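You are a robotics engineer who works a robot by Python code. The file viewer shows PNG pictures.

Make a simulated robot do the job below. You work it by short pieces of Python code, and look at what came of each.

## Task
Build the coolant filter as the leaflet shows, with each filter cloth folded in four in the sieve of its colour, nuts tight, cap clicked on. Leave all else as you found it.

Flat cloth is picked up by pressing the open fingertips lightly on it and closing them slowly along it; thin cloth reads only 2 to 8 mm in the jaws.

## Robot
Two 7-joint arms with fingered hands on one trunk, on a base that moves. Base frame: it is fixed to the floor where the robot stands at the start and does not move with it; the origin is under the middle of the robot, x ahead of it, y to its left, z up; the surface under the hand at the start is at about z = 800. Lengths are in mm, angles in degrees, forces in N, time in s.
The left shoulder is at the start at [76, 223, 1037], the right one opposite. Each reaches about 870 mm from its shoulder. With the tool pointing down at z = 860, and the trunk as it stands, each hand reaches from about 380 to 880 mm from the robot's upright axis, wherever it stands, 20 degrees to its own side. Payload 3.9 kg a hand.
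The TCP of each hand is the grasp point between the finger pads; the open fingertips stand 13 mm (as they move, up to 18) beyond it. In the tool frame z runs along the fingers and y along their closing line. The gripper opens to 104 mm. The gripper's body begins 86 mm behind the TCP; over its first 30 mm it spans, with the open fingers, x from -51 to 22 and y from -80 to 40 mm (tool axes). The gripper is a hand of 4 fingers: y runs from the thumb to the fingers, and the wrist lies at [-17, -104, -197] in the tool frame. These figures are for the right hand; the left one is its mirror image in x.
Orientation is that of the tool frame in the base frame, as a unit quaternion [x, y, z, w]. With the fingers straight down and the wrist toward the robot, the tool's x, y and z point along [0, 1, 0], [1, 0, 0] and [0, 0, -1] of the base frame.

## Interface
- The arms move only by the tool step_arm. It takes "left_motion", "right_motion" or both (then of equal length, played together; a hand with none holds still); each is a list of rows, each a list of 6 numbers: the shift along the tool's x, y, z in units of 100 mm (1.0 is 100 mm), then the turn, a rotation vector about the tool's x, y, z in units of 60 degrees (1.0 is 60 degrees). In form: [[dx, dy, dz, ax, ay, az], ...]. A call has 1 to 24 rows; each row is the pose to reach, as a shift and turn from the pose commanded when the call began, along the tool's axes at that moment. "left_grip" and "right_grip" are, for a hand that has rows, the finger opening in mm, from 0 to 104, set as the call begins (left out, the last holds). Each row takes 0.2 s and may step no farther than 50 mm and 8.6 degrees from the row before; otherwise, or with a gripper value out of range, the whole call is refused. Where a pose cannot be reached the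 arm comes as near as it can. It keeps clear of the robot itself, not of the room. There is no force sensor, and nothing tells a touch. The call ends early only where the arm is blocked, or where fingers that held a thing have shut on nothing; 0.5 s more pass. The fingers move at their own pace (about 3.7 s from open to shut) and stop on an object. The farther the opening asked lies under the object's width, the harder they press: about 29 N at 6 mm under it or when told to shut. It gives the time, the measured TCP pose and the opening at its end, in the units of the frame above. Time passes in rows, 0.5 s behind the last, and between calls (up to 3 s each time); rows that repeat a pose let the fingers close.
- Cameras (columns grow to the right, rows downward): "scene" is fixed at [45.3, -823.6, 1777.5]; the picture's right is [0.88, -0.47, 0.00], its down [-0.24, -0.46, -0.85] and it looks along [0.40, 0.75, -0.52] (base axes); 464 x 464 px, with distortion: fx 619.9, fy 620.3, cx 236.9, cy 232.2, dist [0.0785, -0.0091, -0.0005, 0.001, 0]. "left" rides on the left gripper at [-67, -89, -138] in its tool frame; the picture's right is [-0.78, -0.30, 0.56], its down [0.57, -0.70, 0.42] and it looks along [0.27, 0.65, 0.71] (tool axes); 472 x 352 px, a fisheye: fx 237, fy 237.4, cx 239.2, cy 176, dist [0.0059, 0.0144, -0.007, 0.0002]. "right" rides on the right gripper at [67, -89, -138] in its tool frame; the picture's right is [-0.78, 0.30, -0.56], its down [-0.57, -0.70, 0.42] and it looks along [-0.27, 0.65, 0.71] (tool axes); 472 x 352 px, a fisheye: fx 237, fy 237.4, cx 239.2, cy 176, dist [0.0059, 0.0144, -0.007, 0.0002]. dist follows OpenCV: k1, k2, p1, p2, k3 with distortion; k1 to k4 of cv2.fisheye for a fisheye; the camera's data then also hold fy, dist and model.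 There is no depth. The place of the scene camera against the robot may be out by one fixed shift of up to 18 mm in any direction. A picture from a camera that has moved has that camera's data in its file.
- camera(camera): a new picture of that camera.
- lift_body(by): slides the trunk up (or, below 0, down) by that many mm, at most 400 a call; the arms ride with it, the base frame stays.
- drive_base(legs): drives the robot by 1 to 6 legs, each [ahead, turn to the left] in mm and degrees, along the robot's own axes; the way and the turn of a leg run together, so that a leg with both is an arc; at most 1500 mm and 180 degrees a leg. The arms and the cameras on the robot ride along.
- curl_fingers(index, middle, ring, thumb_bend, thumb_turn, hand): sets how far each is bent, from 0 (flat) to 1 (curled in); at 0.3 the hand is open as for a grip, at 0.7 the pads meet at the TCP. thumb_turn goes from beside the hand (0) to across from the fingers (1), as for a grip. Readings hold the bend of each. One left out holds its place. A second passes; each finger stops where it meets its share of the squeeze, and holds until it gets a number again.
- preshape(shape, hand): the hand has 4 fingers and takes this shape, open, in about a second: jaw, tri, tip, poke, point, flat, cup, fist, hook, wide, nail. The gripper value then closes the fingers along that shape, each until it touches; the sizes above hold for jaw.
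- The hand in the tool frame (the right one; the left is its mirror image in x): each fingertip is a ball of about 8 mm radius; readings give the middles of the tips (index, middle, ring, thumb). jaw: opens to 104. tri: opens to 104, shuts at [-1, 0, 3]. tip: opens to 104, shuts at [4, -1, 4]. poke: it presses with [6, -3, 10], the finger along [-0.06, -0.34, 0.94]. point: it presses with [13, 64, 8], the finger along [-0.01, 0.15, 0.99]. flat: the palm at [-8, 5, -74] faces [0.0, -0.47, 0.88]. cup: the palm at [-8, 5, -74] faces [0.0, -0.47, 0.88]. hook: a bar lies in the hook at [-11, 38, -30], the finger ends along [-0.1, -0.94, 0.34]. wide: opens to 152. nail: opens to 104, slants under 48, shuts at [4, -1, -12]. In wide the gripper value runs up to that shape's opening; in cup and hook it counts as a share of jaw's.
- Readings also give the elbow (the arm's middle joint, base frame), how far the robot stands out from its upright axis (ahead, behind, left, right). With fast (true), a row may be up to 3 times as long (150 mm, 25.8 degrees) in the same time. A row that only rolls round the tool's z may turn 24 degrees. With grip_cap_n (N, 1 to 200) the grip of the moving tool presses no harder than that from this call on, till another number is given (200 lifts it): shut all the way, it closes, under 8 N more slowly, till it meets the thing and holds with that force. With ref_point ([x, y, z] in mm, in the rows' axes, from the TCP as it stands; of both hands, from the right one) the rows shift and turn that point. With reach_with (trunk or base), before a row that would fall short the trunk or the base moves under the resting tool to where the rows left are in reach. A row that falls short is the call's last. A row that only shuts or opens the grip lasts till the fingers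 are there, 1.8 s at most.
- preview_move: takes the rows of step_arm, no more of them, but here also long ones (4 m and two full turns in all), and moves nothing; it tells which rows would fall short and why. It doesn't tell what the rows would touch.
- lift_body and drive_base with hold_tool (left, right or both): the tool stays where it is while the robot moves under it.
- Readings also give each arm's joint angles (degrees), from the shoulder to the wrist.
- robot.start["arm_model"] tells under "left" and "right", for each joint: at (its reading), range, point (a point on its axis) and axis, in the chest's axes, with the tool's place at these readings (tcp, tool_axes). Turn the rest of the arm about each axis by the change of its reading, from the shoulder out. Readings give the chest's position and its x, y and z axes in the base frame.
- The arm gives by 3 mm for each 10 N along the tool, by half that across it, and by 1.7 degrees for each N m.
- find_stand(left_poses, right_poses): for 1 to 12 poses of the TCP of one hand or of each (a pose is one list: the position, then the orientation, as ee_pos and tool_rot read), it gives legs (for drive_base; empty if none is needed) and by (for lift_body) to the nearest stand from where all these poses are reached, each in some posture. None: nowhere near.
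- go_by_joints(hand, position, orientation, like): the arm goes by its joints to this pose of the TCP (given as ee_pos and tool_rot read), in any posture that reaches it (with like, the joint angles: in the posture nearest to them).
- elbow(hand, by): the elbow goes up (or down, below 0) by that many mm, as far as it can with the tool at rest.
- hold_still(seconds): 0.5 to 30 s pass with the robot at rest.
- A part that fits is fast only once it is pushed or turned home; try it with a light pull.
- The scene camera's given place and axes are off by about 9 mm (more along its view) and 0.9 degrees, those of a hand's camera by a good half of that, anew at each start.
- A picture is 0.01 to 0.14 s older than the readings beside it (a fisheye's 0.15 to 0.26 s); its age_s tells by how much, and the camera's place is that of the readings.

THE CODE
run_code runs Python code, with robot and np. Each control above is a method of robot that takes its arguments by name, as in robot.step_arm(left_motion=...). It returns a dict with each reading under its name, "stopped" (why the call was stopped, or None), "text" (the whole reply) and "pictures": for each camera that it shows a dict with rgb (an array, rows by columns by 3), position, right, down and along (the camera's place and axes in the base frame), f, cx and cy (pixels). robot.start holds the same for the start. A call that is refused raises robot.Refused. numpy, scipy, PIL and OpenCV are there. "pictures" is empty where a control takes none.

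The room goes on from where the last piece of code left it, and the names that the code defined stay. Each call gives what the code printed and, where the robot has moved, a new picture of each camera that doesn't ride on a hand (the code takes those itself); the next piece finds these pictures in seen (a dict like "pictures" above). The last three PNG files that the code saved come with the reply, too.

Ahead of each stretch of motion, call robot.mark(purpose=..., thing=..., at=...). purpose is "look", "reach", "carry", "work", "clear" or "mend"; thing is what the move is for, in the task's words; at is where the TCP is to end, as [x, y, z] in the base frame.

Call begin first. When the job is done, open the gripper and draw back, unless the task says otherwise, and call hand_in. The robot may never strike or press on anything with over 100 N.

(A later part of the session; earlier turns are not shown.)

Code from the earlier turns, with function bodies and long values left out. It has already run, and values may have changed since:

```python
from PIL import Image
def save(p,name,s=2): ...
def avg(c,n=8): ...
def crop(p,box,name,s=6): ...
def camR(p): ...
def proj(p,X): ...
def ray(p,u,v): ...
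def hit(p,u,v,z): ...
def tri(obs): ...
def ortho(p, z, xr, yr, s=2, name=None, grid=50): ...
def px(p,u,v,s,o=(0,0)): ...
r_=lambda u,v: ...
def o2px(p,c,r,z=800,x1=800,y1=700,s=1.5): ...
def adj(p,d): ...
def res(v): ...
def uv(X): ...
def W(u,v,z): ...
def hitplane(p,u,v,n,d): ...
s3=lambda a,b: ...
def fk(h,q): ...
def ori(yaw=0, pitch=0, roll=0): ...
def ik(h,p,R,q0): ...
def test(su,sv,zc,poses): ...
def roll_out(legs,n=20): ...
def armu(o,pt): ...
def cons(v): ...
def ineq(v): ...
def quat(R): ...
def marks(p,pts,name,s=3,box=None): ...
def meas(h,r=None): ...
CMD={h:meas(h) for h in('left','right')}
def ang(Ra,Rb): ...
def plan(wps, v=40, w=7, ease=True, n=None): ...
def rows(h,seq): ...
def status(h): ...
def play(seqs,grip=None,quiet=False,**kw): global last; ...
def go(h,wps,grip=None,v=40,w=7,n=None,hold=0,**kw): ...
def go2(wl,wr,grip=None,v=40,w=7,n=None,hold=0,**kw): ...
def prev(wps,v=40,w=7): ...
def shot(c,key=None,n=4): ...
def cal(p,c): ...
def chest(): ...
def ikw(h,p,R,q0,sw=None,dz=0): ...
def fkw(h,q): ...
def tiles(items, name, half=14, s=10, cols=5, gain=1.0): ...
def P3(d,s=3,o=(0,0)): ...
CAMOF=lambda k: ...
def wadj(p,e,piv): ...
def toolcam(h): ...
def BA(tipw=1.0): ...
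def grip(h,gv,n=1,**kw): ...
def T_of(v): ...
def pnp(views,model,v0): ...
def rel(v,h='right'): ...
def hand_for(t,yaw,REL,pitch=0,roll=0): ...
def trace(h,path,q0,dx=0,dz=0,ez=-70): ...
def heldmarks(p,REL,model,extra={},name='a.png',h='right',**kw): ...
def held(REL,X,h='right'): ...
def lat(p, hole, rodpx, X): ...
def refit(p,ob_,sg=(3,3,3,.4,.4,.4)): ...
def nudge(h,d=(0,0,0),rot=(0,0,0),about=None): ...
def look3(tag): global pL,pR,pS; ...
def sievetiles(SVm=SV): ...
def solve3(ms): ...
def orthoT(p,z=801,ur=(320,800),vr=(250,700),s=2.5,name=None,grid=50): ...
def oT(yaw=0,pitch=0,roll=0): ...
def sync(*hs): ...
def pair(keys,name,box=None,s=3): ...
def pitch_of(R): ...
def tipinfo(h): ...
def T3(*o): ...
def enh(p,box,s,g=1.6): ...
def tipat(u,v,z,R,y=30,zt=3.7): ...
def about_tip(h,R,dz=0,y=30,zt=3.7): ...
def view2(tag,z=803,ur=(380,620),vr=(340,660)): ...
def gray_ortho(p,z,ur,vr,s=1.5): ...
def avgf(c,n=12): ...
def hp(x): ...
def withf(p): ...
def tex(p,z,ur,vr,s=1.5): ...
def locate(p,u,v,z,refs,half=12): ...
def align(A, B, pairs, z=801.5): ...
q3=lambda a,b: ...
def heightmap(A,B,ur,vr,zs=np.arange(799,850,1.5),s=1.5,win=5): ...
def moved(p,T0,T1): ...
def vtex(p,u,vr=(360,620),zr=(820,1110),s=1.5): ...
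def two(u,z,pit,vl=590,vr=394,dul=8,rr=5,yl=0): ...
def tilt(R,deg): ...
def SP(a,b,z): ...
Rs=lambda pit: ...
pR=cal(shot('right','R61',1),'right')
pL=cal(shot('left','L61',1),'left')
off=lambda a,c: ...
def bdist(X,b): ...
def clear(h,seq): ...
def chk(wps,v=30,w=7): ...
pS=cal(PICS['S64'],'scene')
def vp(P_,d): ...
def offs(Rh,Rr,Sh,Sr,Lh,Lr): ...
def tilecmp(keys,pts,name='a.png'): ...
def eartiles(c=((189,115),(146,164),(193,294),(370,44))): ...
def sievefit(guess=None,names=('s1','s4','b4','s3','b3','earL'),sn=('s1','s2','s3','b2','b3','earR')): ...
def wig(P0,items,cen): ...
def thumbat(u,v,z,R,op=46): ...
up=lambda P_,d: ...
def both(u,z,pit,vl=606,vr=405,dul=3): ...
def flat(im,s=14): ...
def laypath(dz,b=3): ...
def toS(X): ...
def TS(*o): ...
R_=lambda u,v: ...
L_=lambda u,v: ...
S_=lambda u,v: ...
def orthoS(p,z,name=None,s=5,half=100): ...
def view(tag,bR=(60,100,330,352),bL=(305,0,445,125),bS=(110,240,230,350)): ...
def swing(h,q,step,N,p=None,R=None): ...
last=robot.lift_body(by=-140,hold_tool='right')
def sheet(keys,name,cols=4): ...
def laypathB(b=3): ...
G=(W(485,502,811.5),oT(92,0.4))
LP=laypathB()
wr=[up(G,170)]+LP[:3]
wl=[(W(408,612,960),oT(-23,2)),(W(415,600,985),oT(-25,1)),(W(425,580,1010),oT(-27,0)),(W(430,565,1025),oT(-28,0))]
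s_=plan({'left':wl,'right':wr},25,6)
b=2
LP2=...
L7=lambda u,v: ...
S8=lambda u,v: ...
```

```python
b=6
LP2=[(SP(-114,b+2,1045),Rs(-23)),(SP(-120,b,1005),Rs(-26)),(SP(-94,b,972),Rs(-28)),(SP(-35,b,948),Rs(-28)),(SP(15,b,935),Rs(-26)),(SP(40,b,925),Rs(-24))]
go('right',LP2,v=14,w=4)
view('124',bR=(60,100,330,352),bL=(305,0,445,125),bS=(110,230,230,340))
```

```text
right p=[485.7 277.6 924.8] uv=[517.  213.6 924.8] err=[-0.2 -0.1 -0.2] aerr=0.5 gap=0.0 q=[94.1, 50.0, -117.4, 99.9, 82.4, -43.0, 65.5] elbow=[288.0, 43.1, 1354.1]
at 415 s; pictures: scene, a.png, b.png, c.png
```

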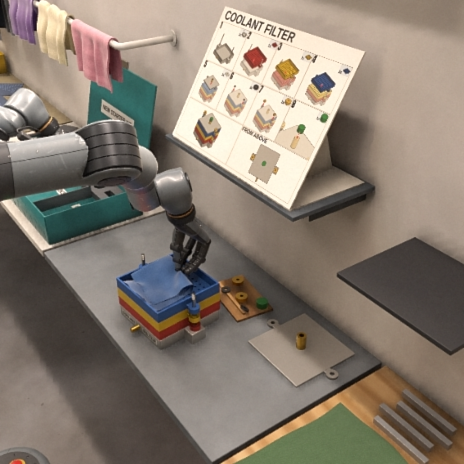

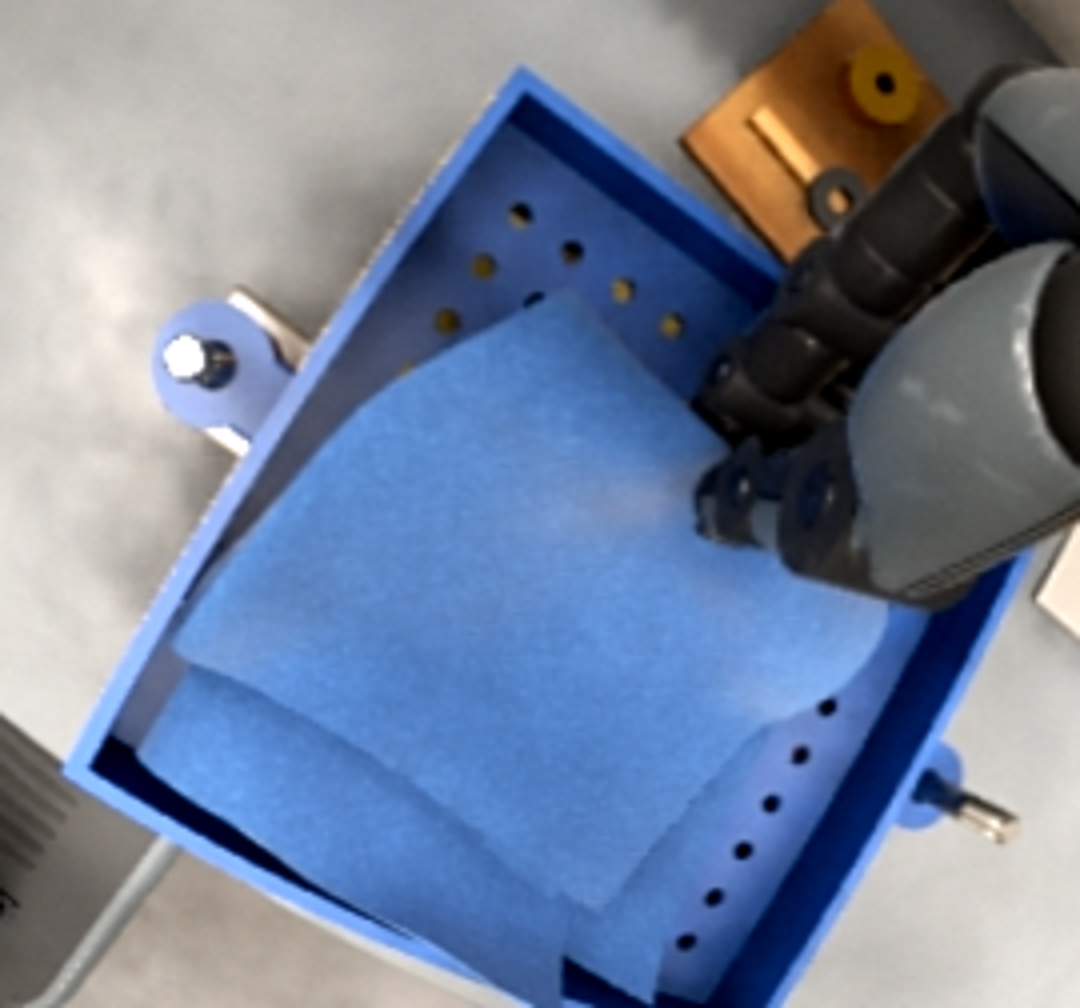

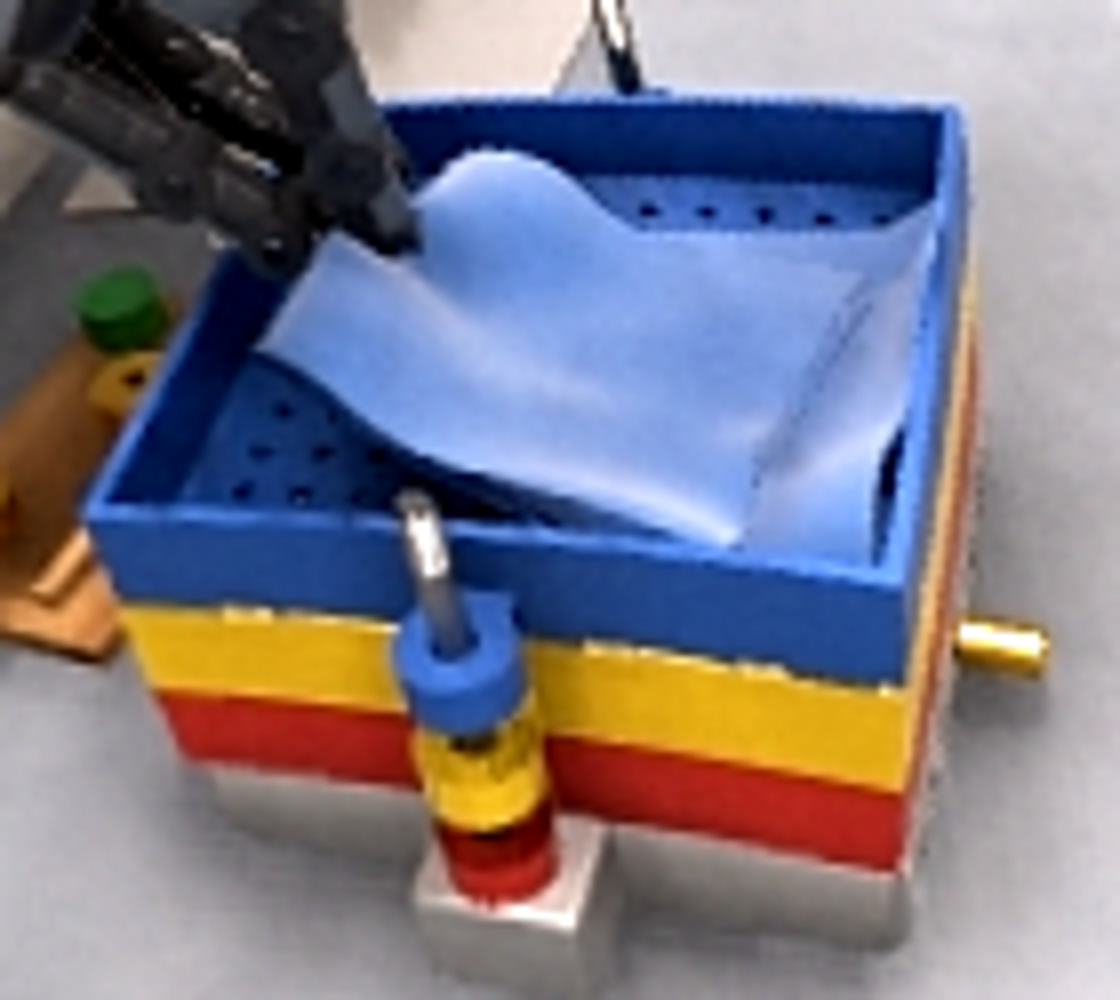

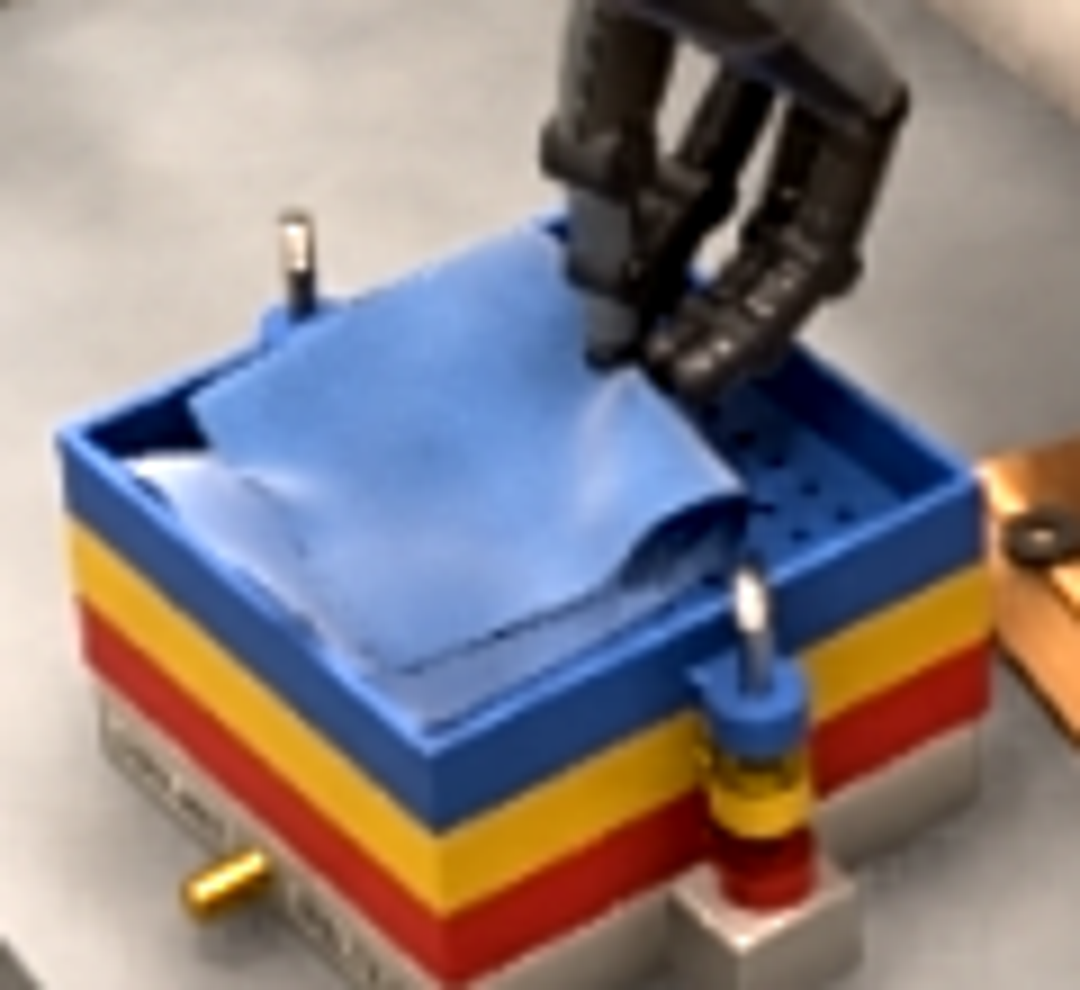

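```python
wps=[(SP(57,3,923),Rs(-22))]
chk({'right':wps},v=6,w=3)
go('right',wps,v=5,w=3)
view('125',bR=(50,100,320,352),bL=(305,0,445,125),bS=(110,230,230,340))
```

```text
right close: {}
4 rows; every row is in reach
right fingertips at the last pose, as now bent (base frame): [[503.0, 285.0, 916.0], [508.0, 268.0, 917.0], [510.0, 250.0, 922.0], [497.0, 273.0, 923.0]]
right p=[502.7 277.5 922.5] uv=[533.9 211.4 922.5] err=[-0.5 -1.  -0.5] aerr=0.2 gap=0.0 q=[93.0, 49.4, -117.1, 97.4, 80.8, -41.4, 65.3] elbow=[289.9, 44.1, 1349.0]
at 417 s; pictures: scene, a.png, b.png, c.png
```

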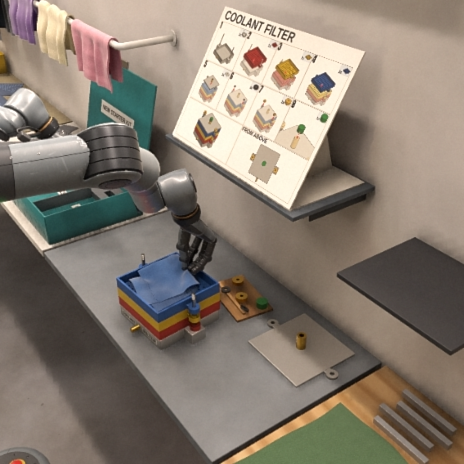

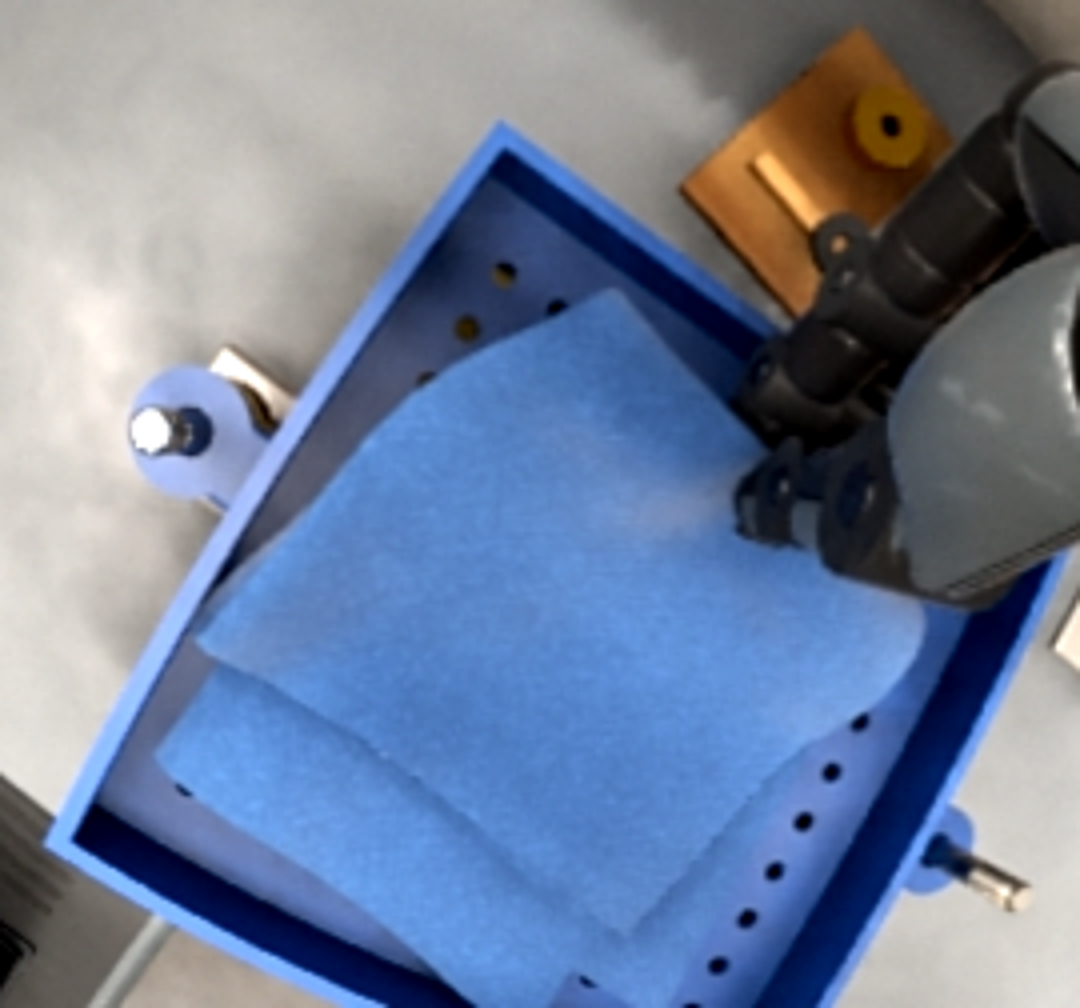

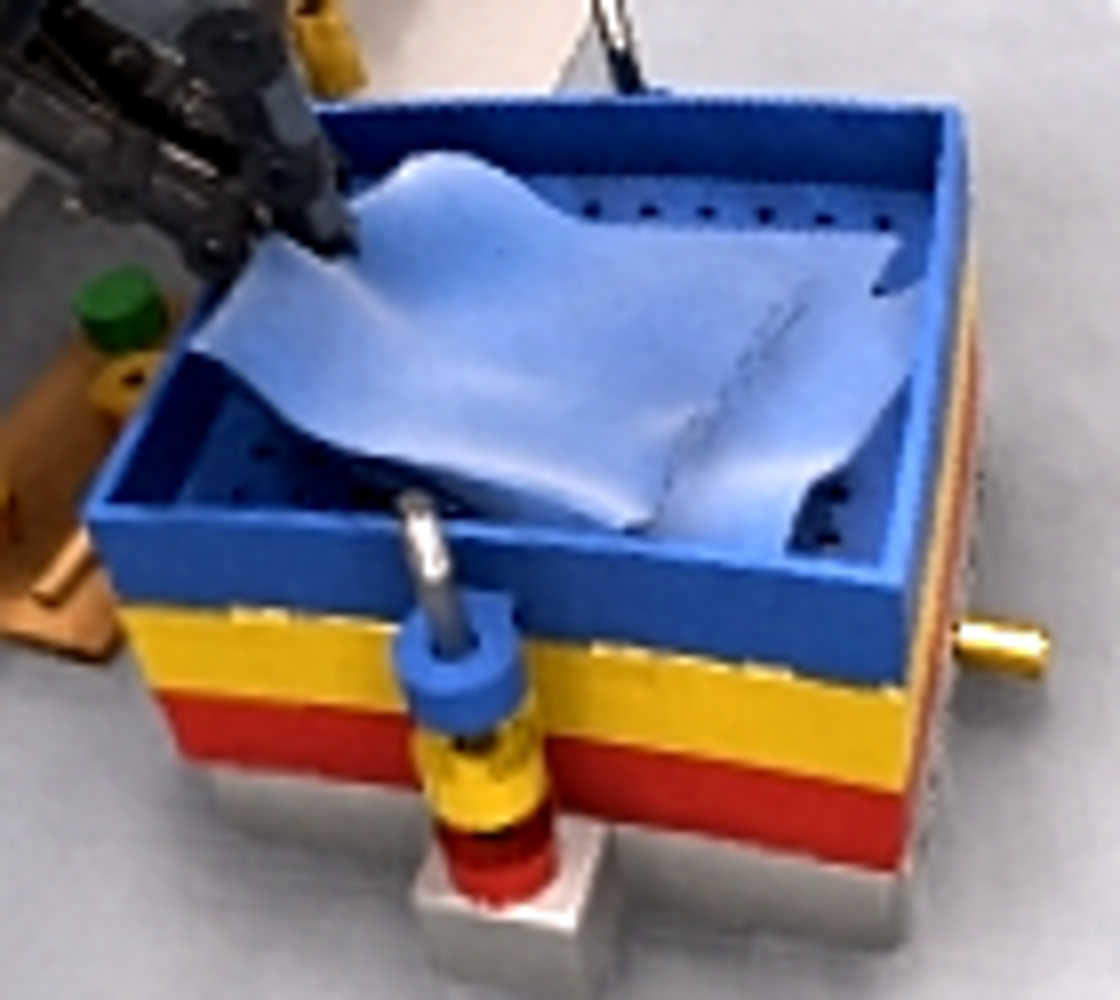

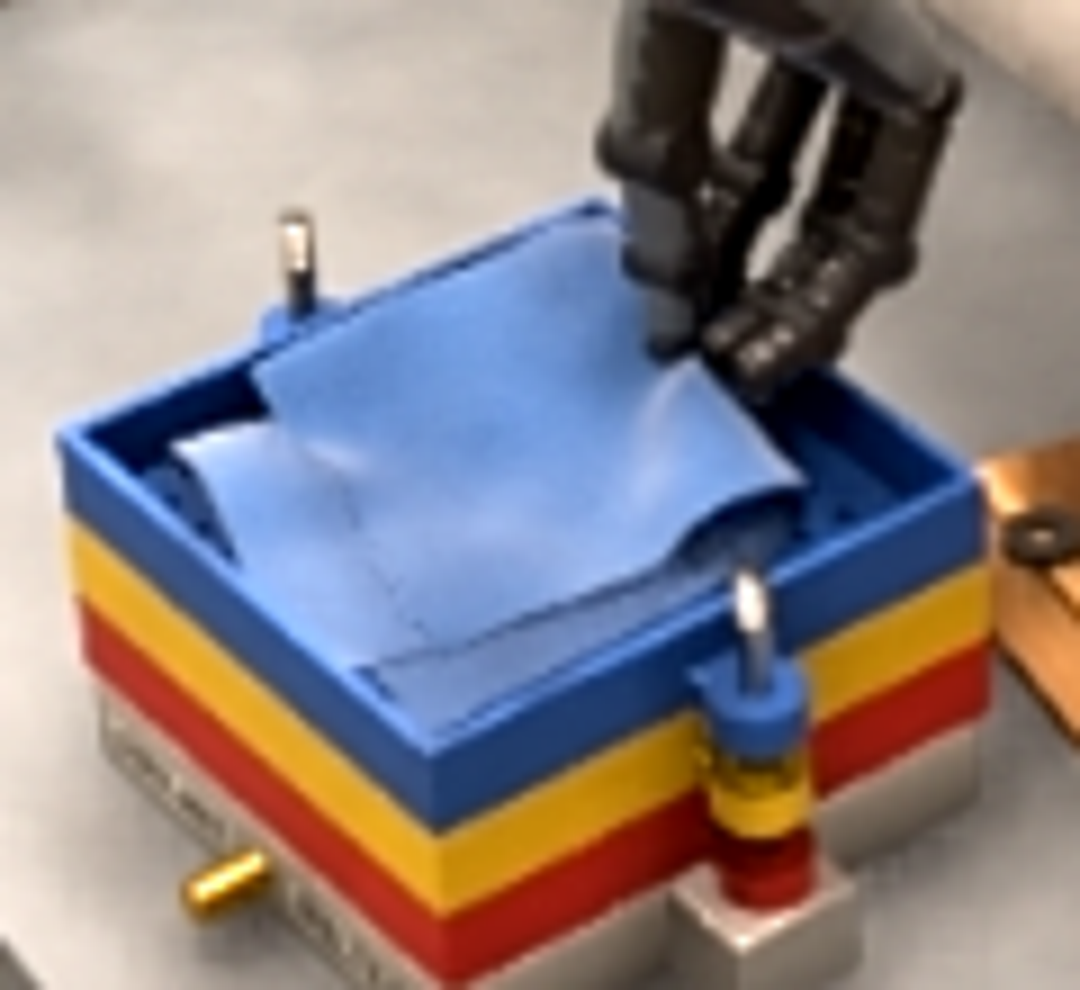

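```python
orthoS(pR,890,'a.png'); orthoS(pL,890,'b.png'); orthoS(pS,890,'c.png')
R5=lambda u,v:px(pR,u,v,4,(50,100)); S_=lambda u,v:px(pS,u,v,9,(110,230))
print('fold left end',TS(R5(615,288),L_(190,345),S_(590,222)))
print('fold right end',TS(R5(922,625),L_(440,152),S_(805,485)))
print('upper near-left',TS(R5(197,640),L_(625,527),S_(252,368)))
print('lower near-left',TS(R5(157,758),S_(172,442)))
print('upper near-right',TS(R5(630,940),L_(815,272),S_(432,645)))
```

```text
fold left end (array([ 62.2,  48.7, 929. ]), array([2.6, 0.8, 3.3]))
fold right end (array([ 44.3, -59.3, 907.8]), array([5. , 6.2, 2.8]))
upper near-left (array([-31.2,  75.7, 908. ]), array([1.6, 1.4, 0.4]))
lower near-left (array([-58.5,  72.5, 898.5]), array([0.5, 0.5]))
upper near-right (array([-52.2, -36.9, 893.3]), array([2.3, 2.2, 0.9]))
at 417 s; pictures: a.png, b.png, c.png
```

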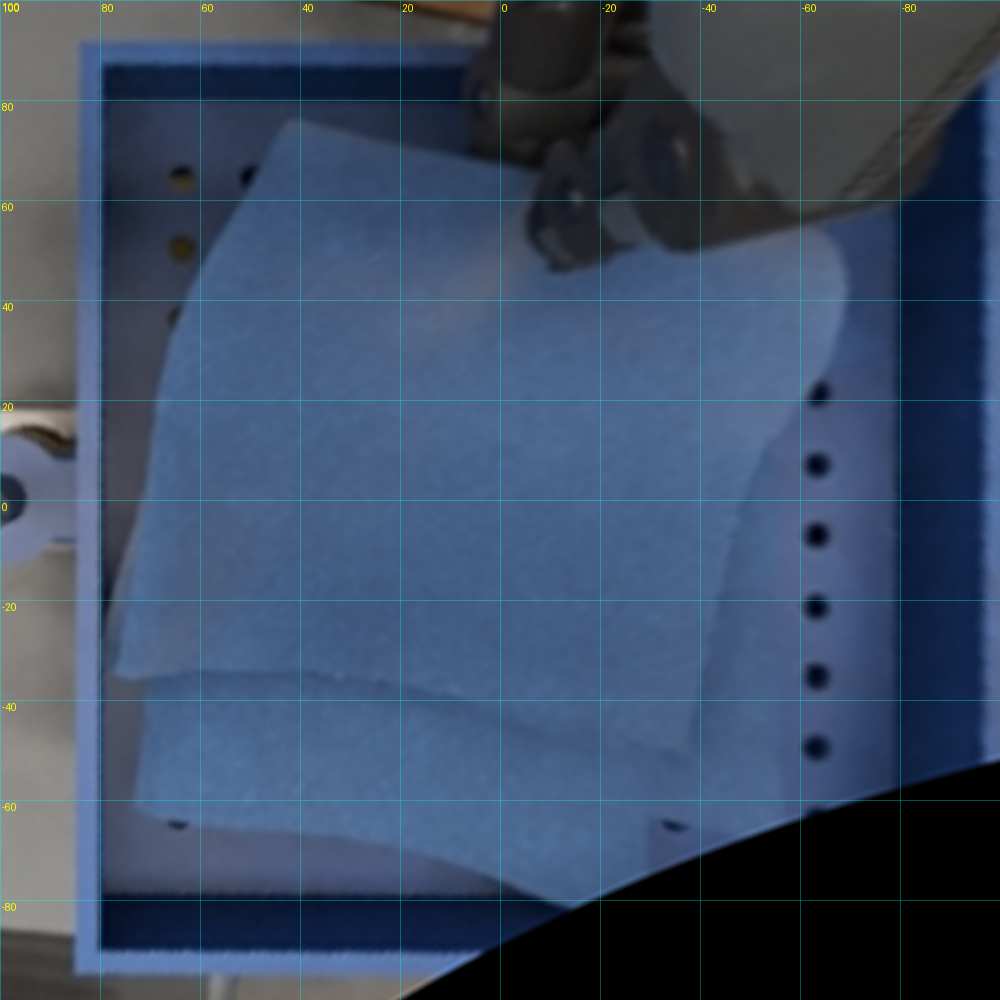

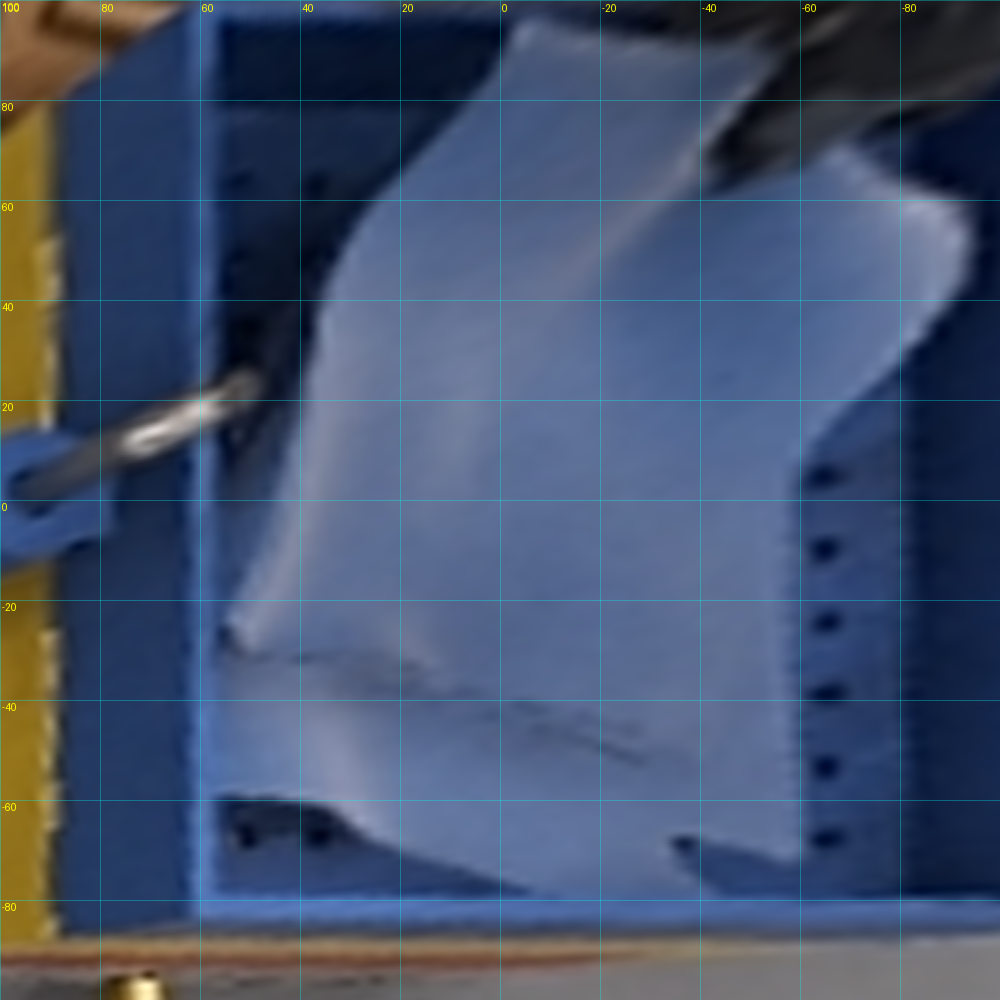

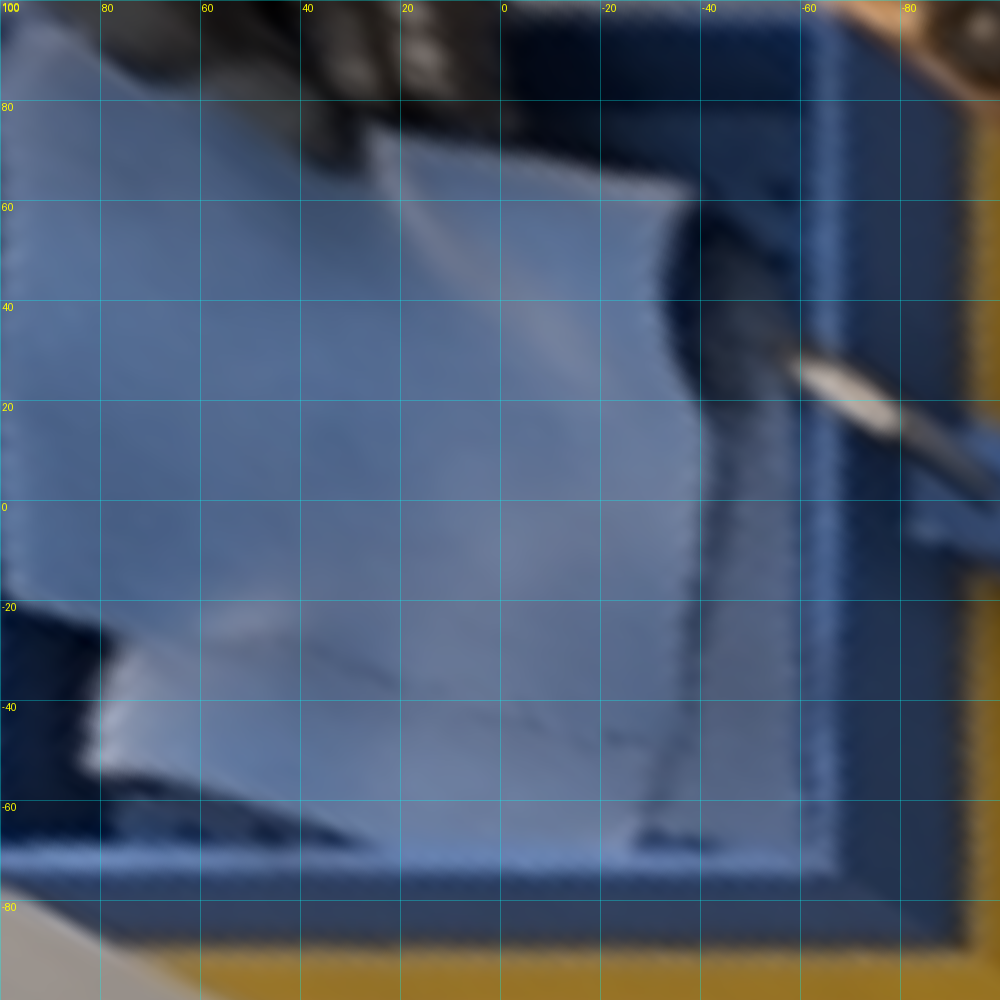

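```python
wps=[(SP(62,5,922),ori(12.7+8,-22))]
chk({'right':wps},v=3,w=2.5)
go('right',wps,v=3,w=2.5)
view('126',bR=(50,100,320,352),bL=(305,0,445,125),bS=(110,230,230,340))
```

```text
right close: {}
5 rows; every row is in reach
right fingertips at the last pose, as now bent (base frame): [[506.0, 288.0, 915.0], [514.0, 272.0, 916.0], [518.0, 254.0, 921.0], [502.0, 276.0, 922.0]]
right p=[507.5 281.2 920.9] uv=[539.1 214.4 920.9] err=[-0.1 -0.4 -1.1] aerr=0.1 gap=0.0 q=[92.1, 48.5, -115.7, 95.0, 83.7, -40.3, 54.7] elbow=[291.0, 47.9, 1342.8]
at 418 s; pictures: scene, a.png, b.png, c.png
```

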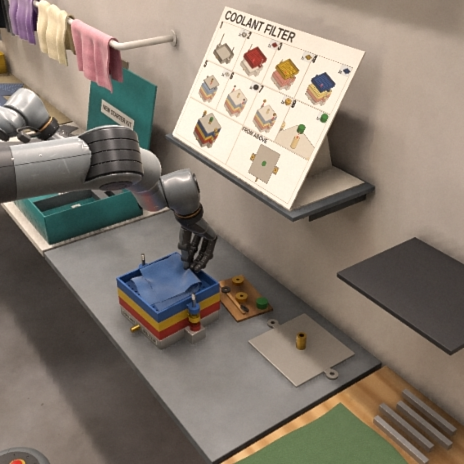

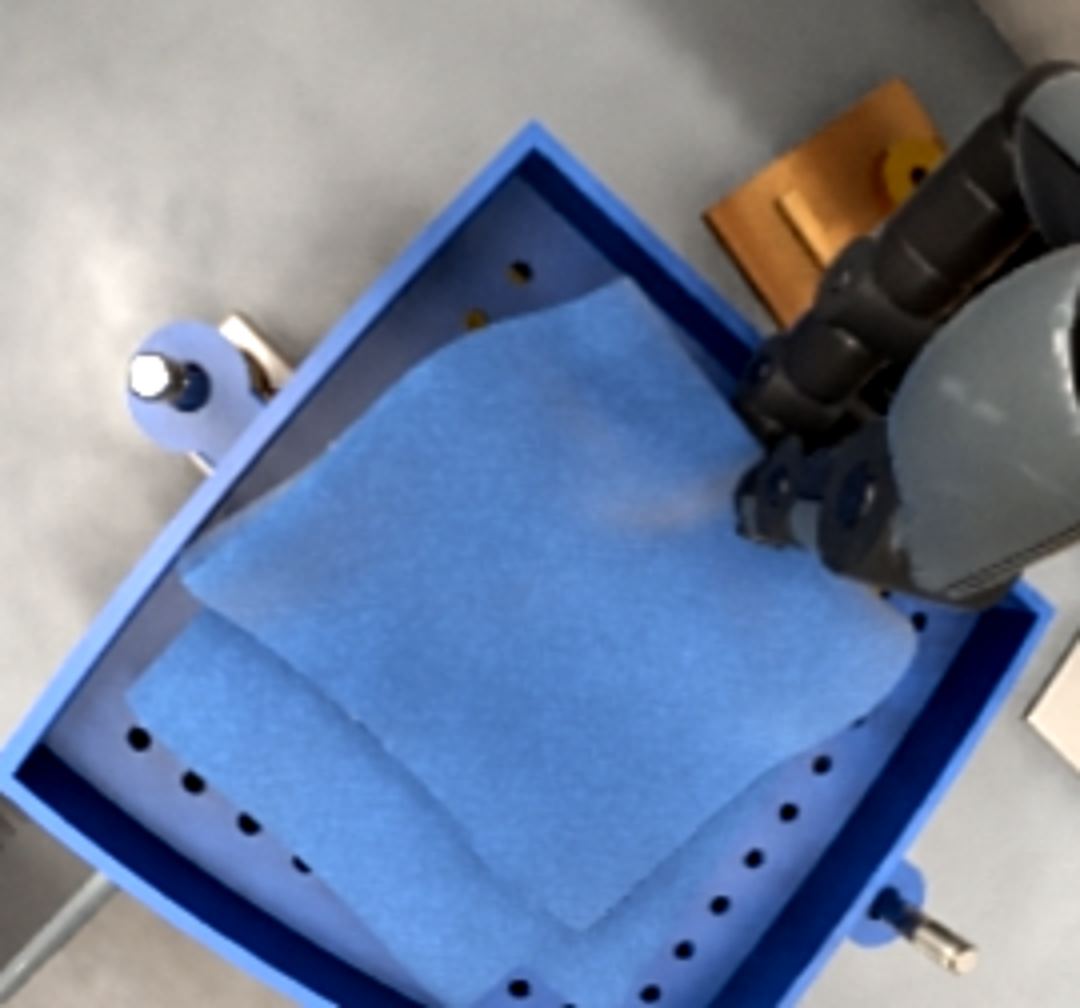

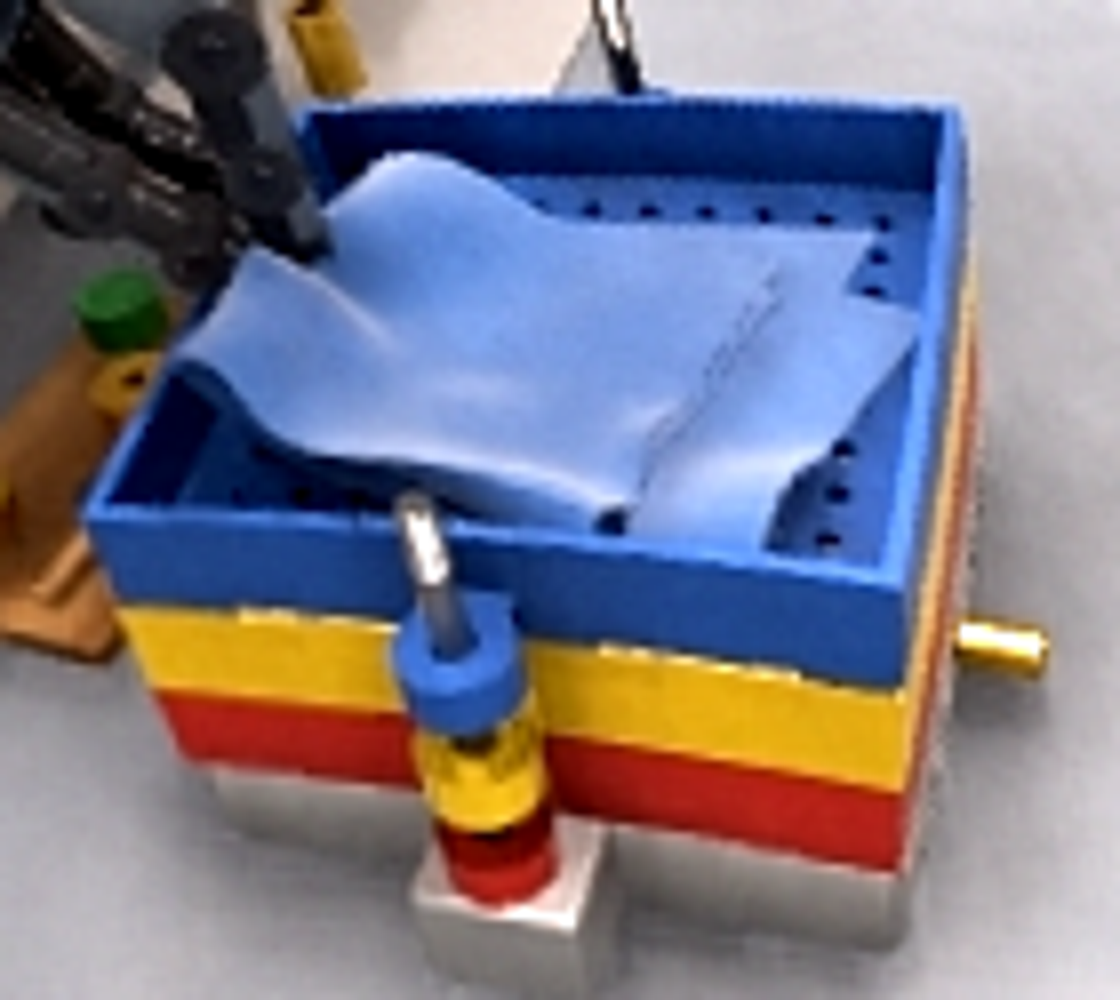

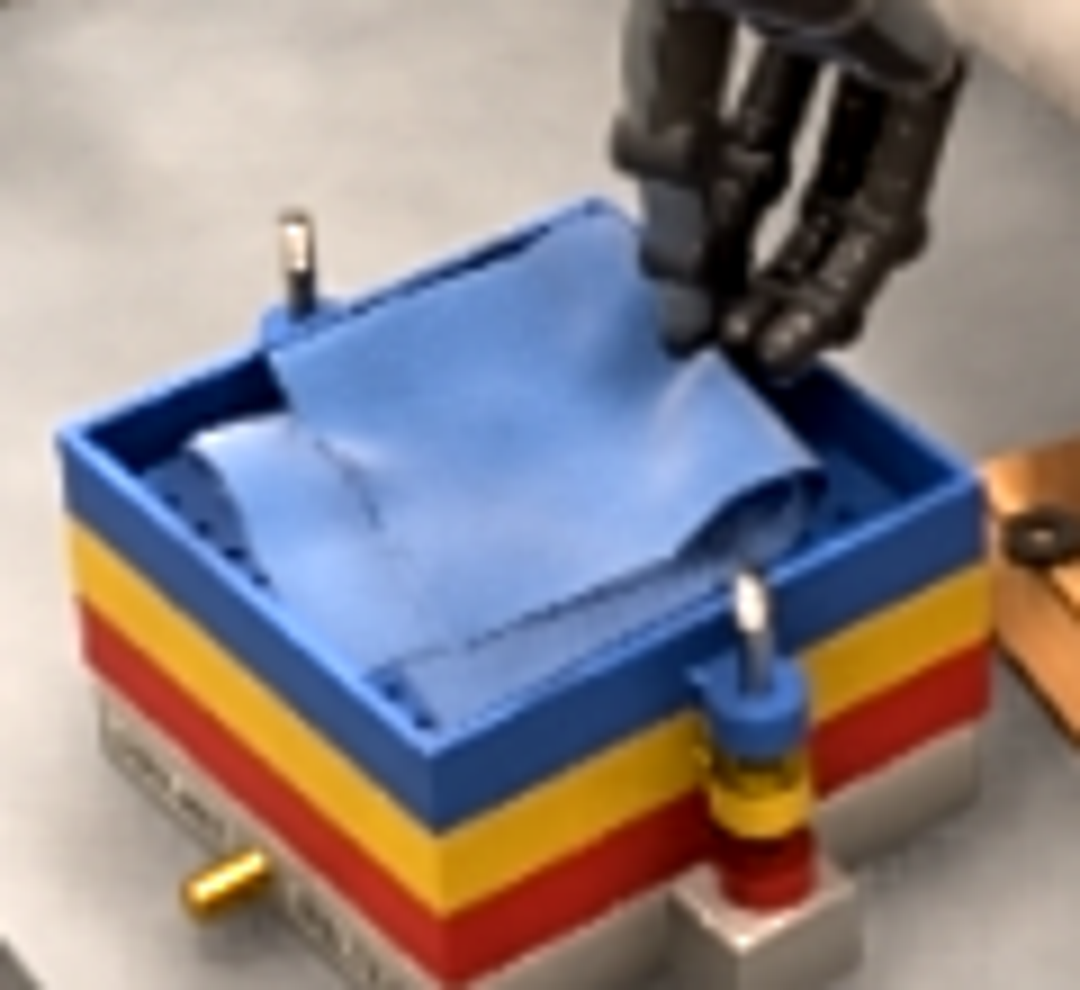

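```python
Ry=lambda p_,y_=20.7: ori(y_,p_)
s1=[(SP(62-0.4*min(i+1,5),5,922+min(i+1,5)*1.0),Ry(-22+min(i+1,5)*0.8)) for i in range(7)]
CMDsave=CMD['right']; CMD['right']=s1[-1]
wps=[(SP(68,5,935),Ry(-14)),(SP(66,2,950),Ry(-8,18)),(SP(45,-10,975),Ry(0,14))]
s2=plan({'right':wps},10,4)['right']; CMD['right']=CMDsave
print(clear('right',s1+s2),len(s2))
robot.mark(purpose='clear',thing='blue filter cloth',at=wps[-1][0].round().tolist())
play({'right':s1+s2},{'right':24})
view('127',bR=(50,100,320,352),bL=(305,0,445,125),bS=(110,230,230,340))
orthoS(pR,892,'a.png')
```

```text
{} 8
right p=[494.1 262.4 974.3] uv=[523.4 197.5 974.3] err=[-0.2 -0.8 -0.7] aerr=0.2 gap=23.5 q=[88.9, 67.4, -116.0, 117.6, 32.7, -41.6, 94.9] elbow=[244.1, -37.1, 1353.0]
at 421 s; pictures: scene, b.png, c.png, a.png
```

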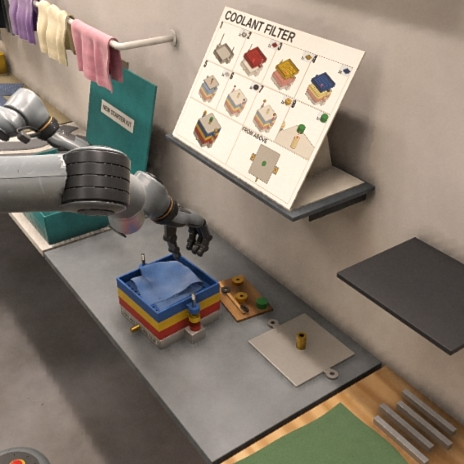

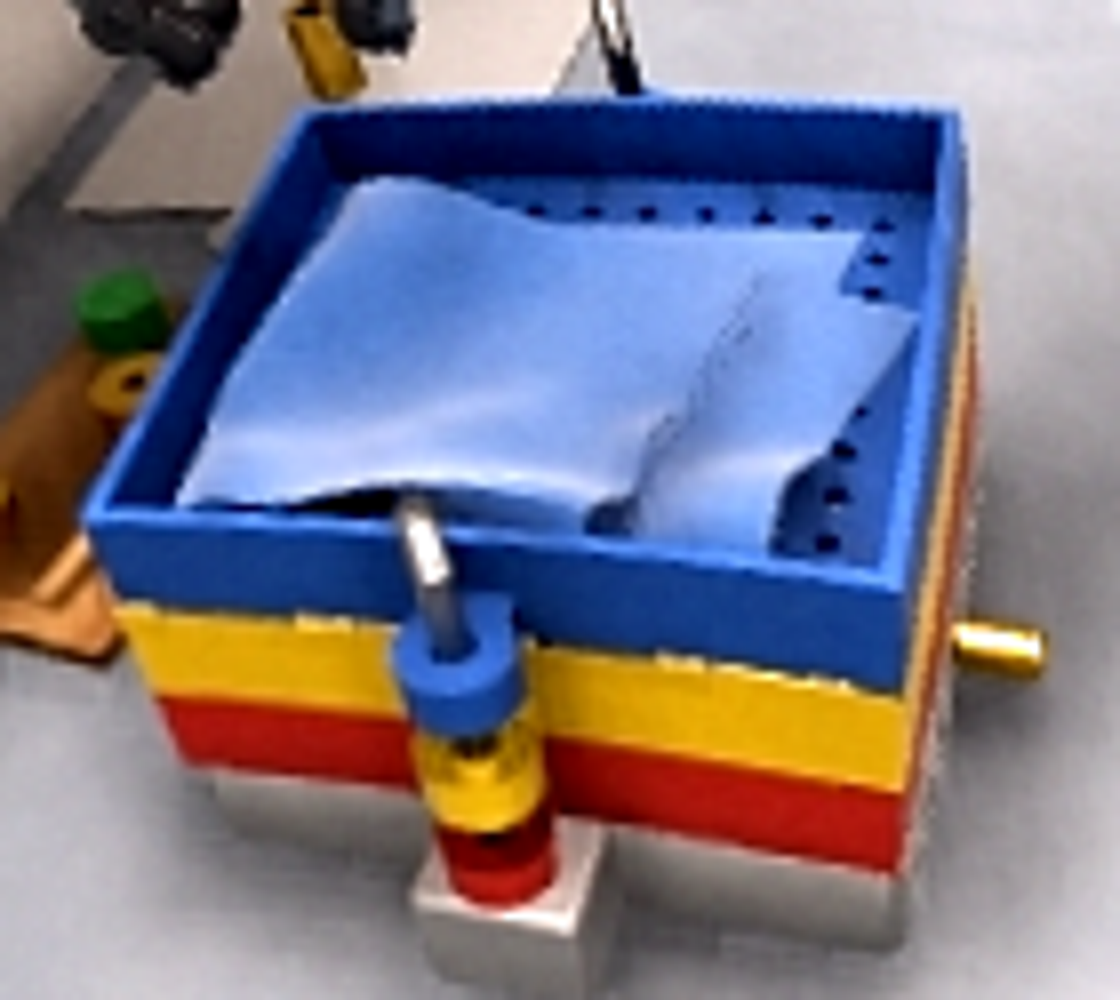

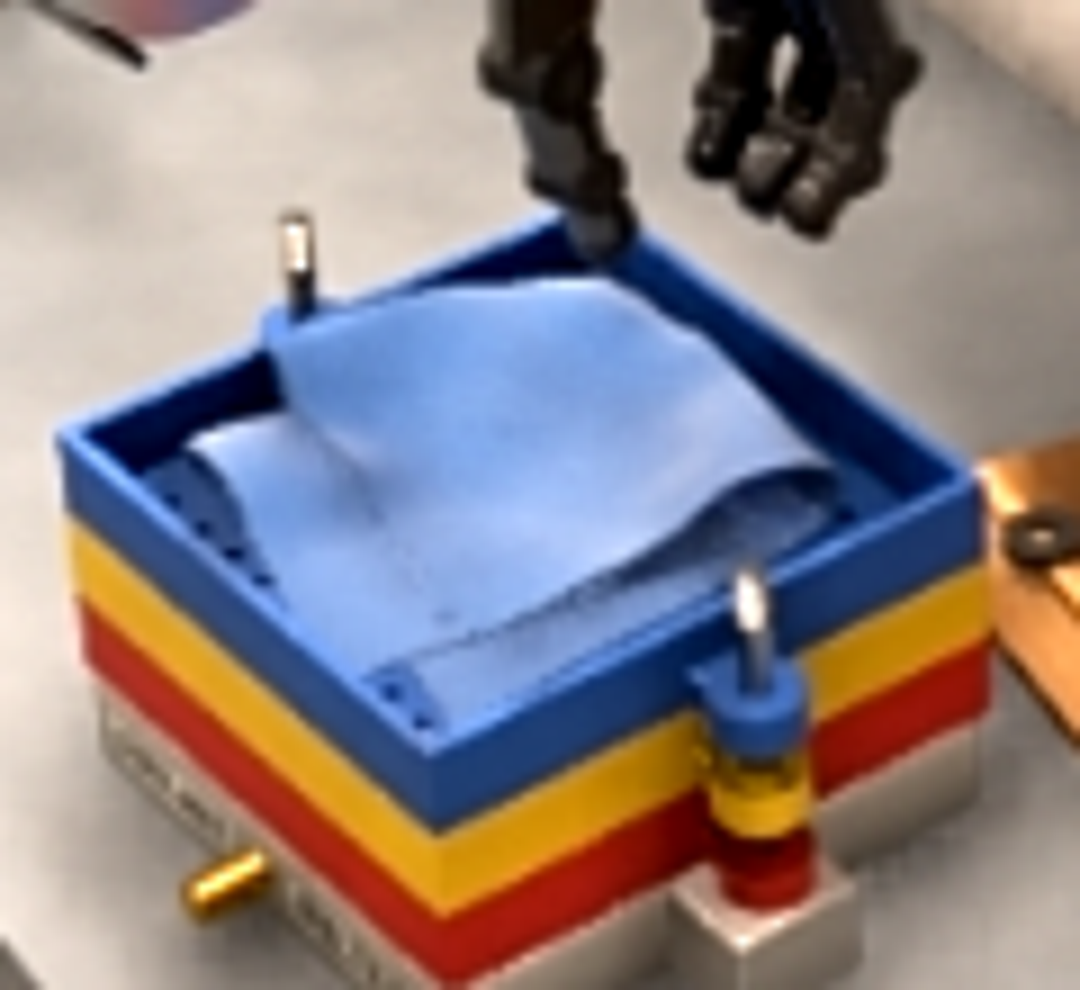

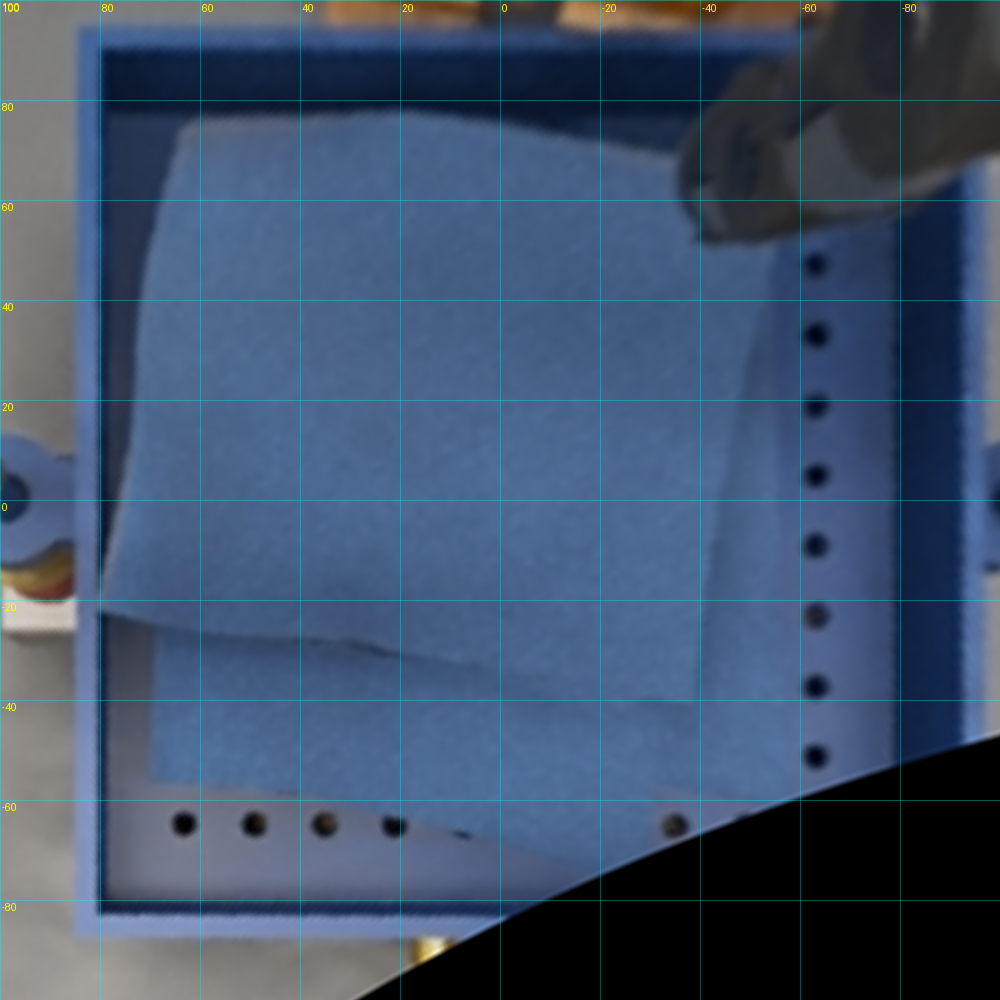

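```python
RT=ori(12.7,13)
def thS(a,b,z,R=RT,op=60): return (SP(a,b,z)-R@np.array([0,-(op/2+8.7),2.4]),R)
wps=[thS(-40,8,945,ori(13,8)),thS(-55,14,915),thS(-55,14,903)]
chk({'right':wps},v=14,w=4)
robot.mark(purpose='reach',thing='blue filter cloth',at=thS(-55,14,893)[0].round().tolist())
go('right',wps,grip=60,v=9,w=3)
t,R=meas('right'); print([toS(x) for x in np.array(last['right_fingertips'])@R.T+t])
view('128',bR=(70,70,340,322),bL=(305,0,445,125),bS=(110,230,230,340))
```

```text
right close: {}
9 rows; every row is in reach
right fingertips at the last pose, as now bent (base frame): [[444.0, 285.0, 915.0], [449.0, 266.0, 914.0], [453.0, 246.0, 917.0], [408.0, 268.0, 906.0]]
right p=[427.2 271.7 912.9] uv=[458.3 215.2 912.9] err=[-0.5 -1.1 -1.1] aerr=0.3 gap=57.8 q=[69.7, 66.1, -115.1, 122.1, -7.4, -55.8, 118.5] elbow=[232.0, -56.0, 1279.1]
[array([ 19. ,  23.6, 916.6]), array([ 18.8,   2.8, 916.5]), array([ 18.9, -19.4, 919.9]), array([-56.1,  13.2, 901.5])]
at 424 s; pictures: scene, a.png, b.png, c.png
```

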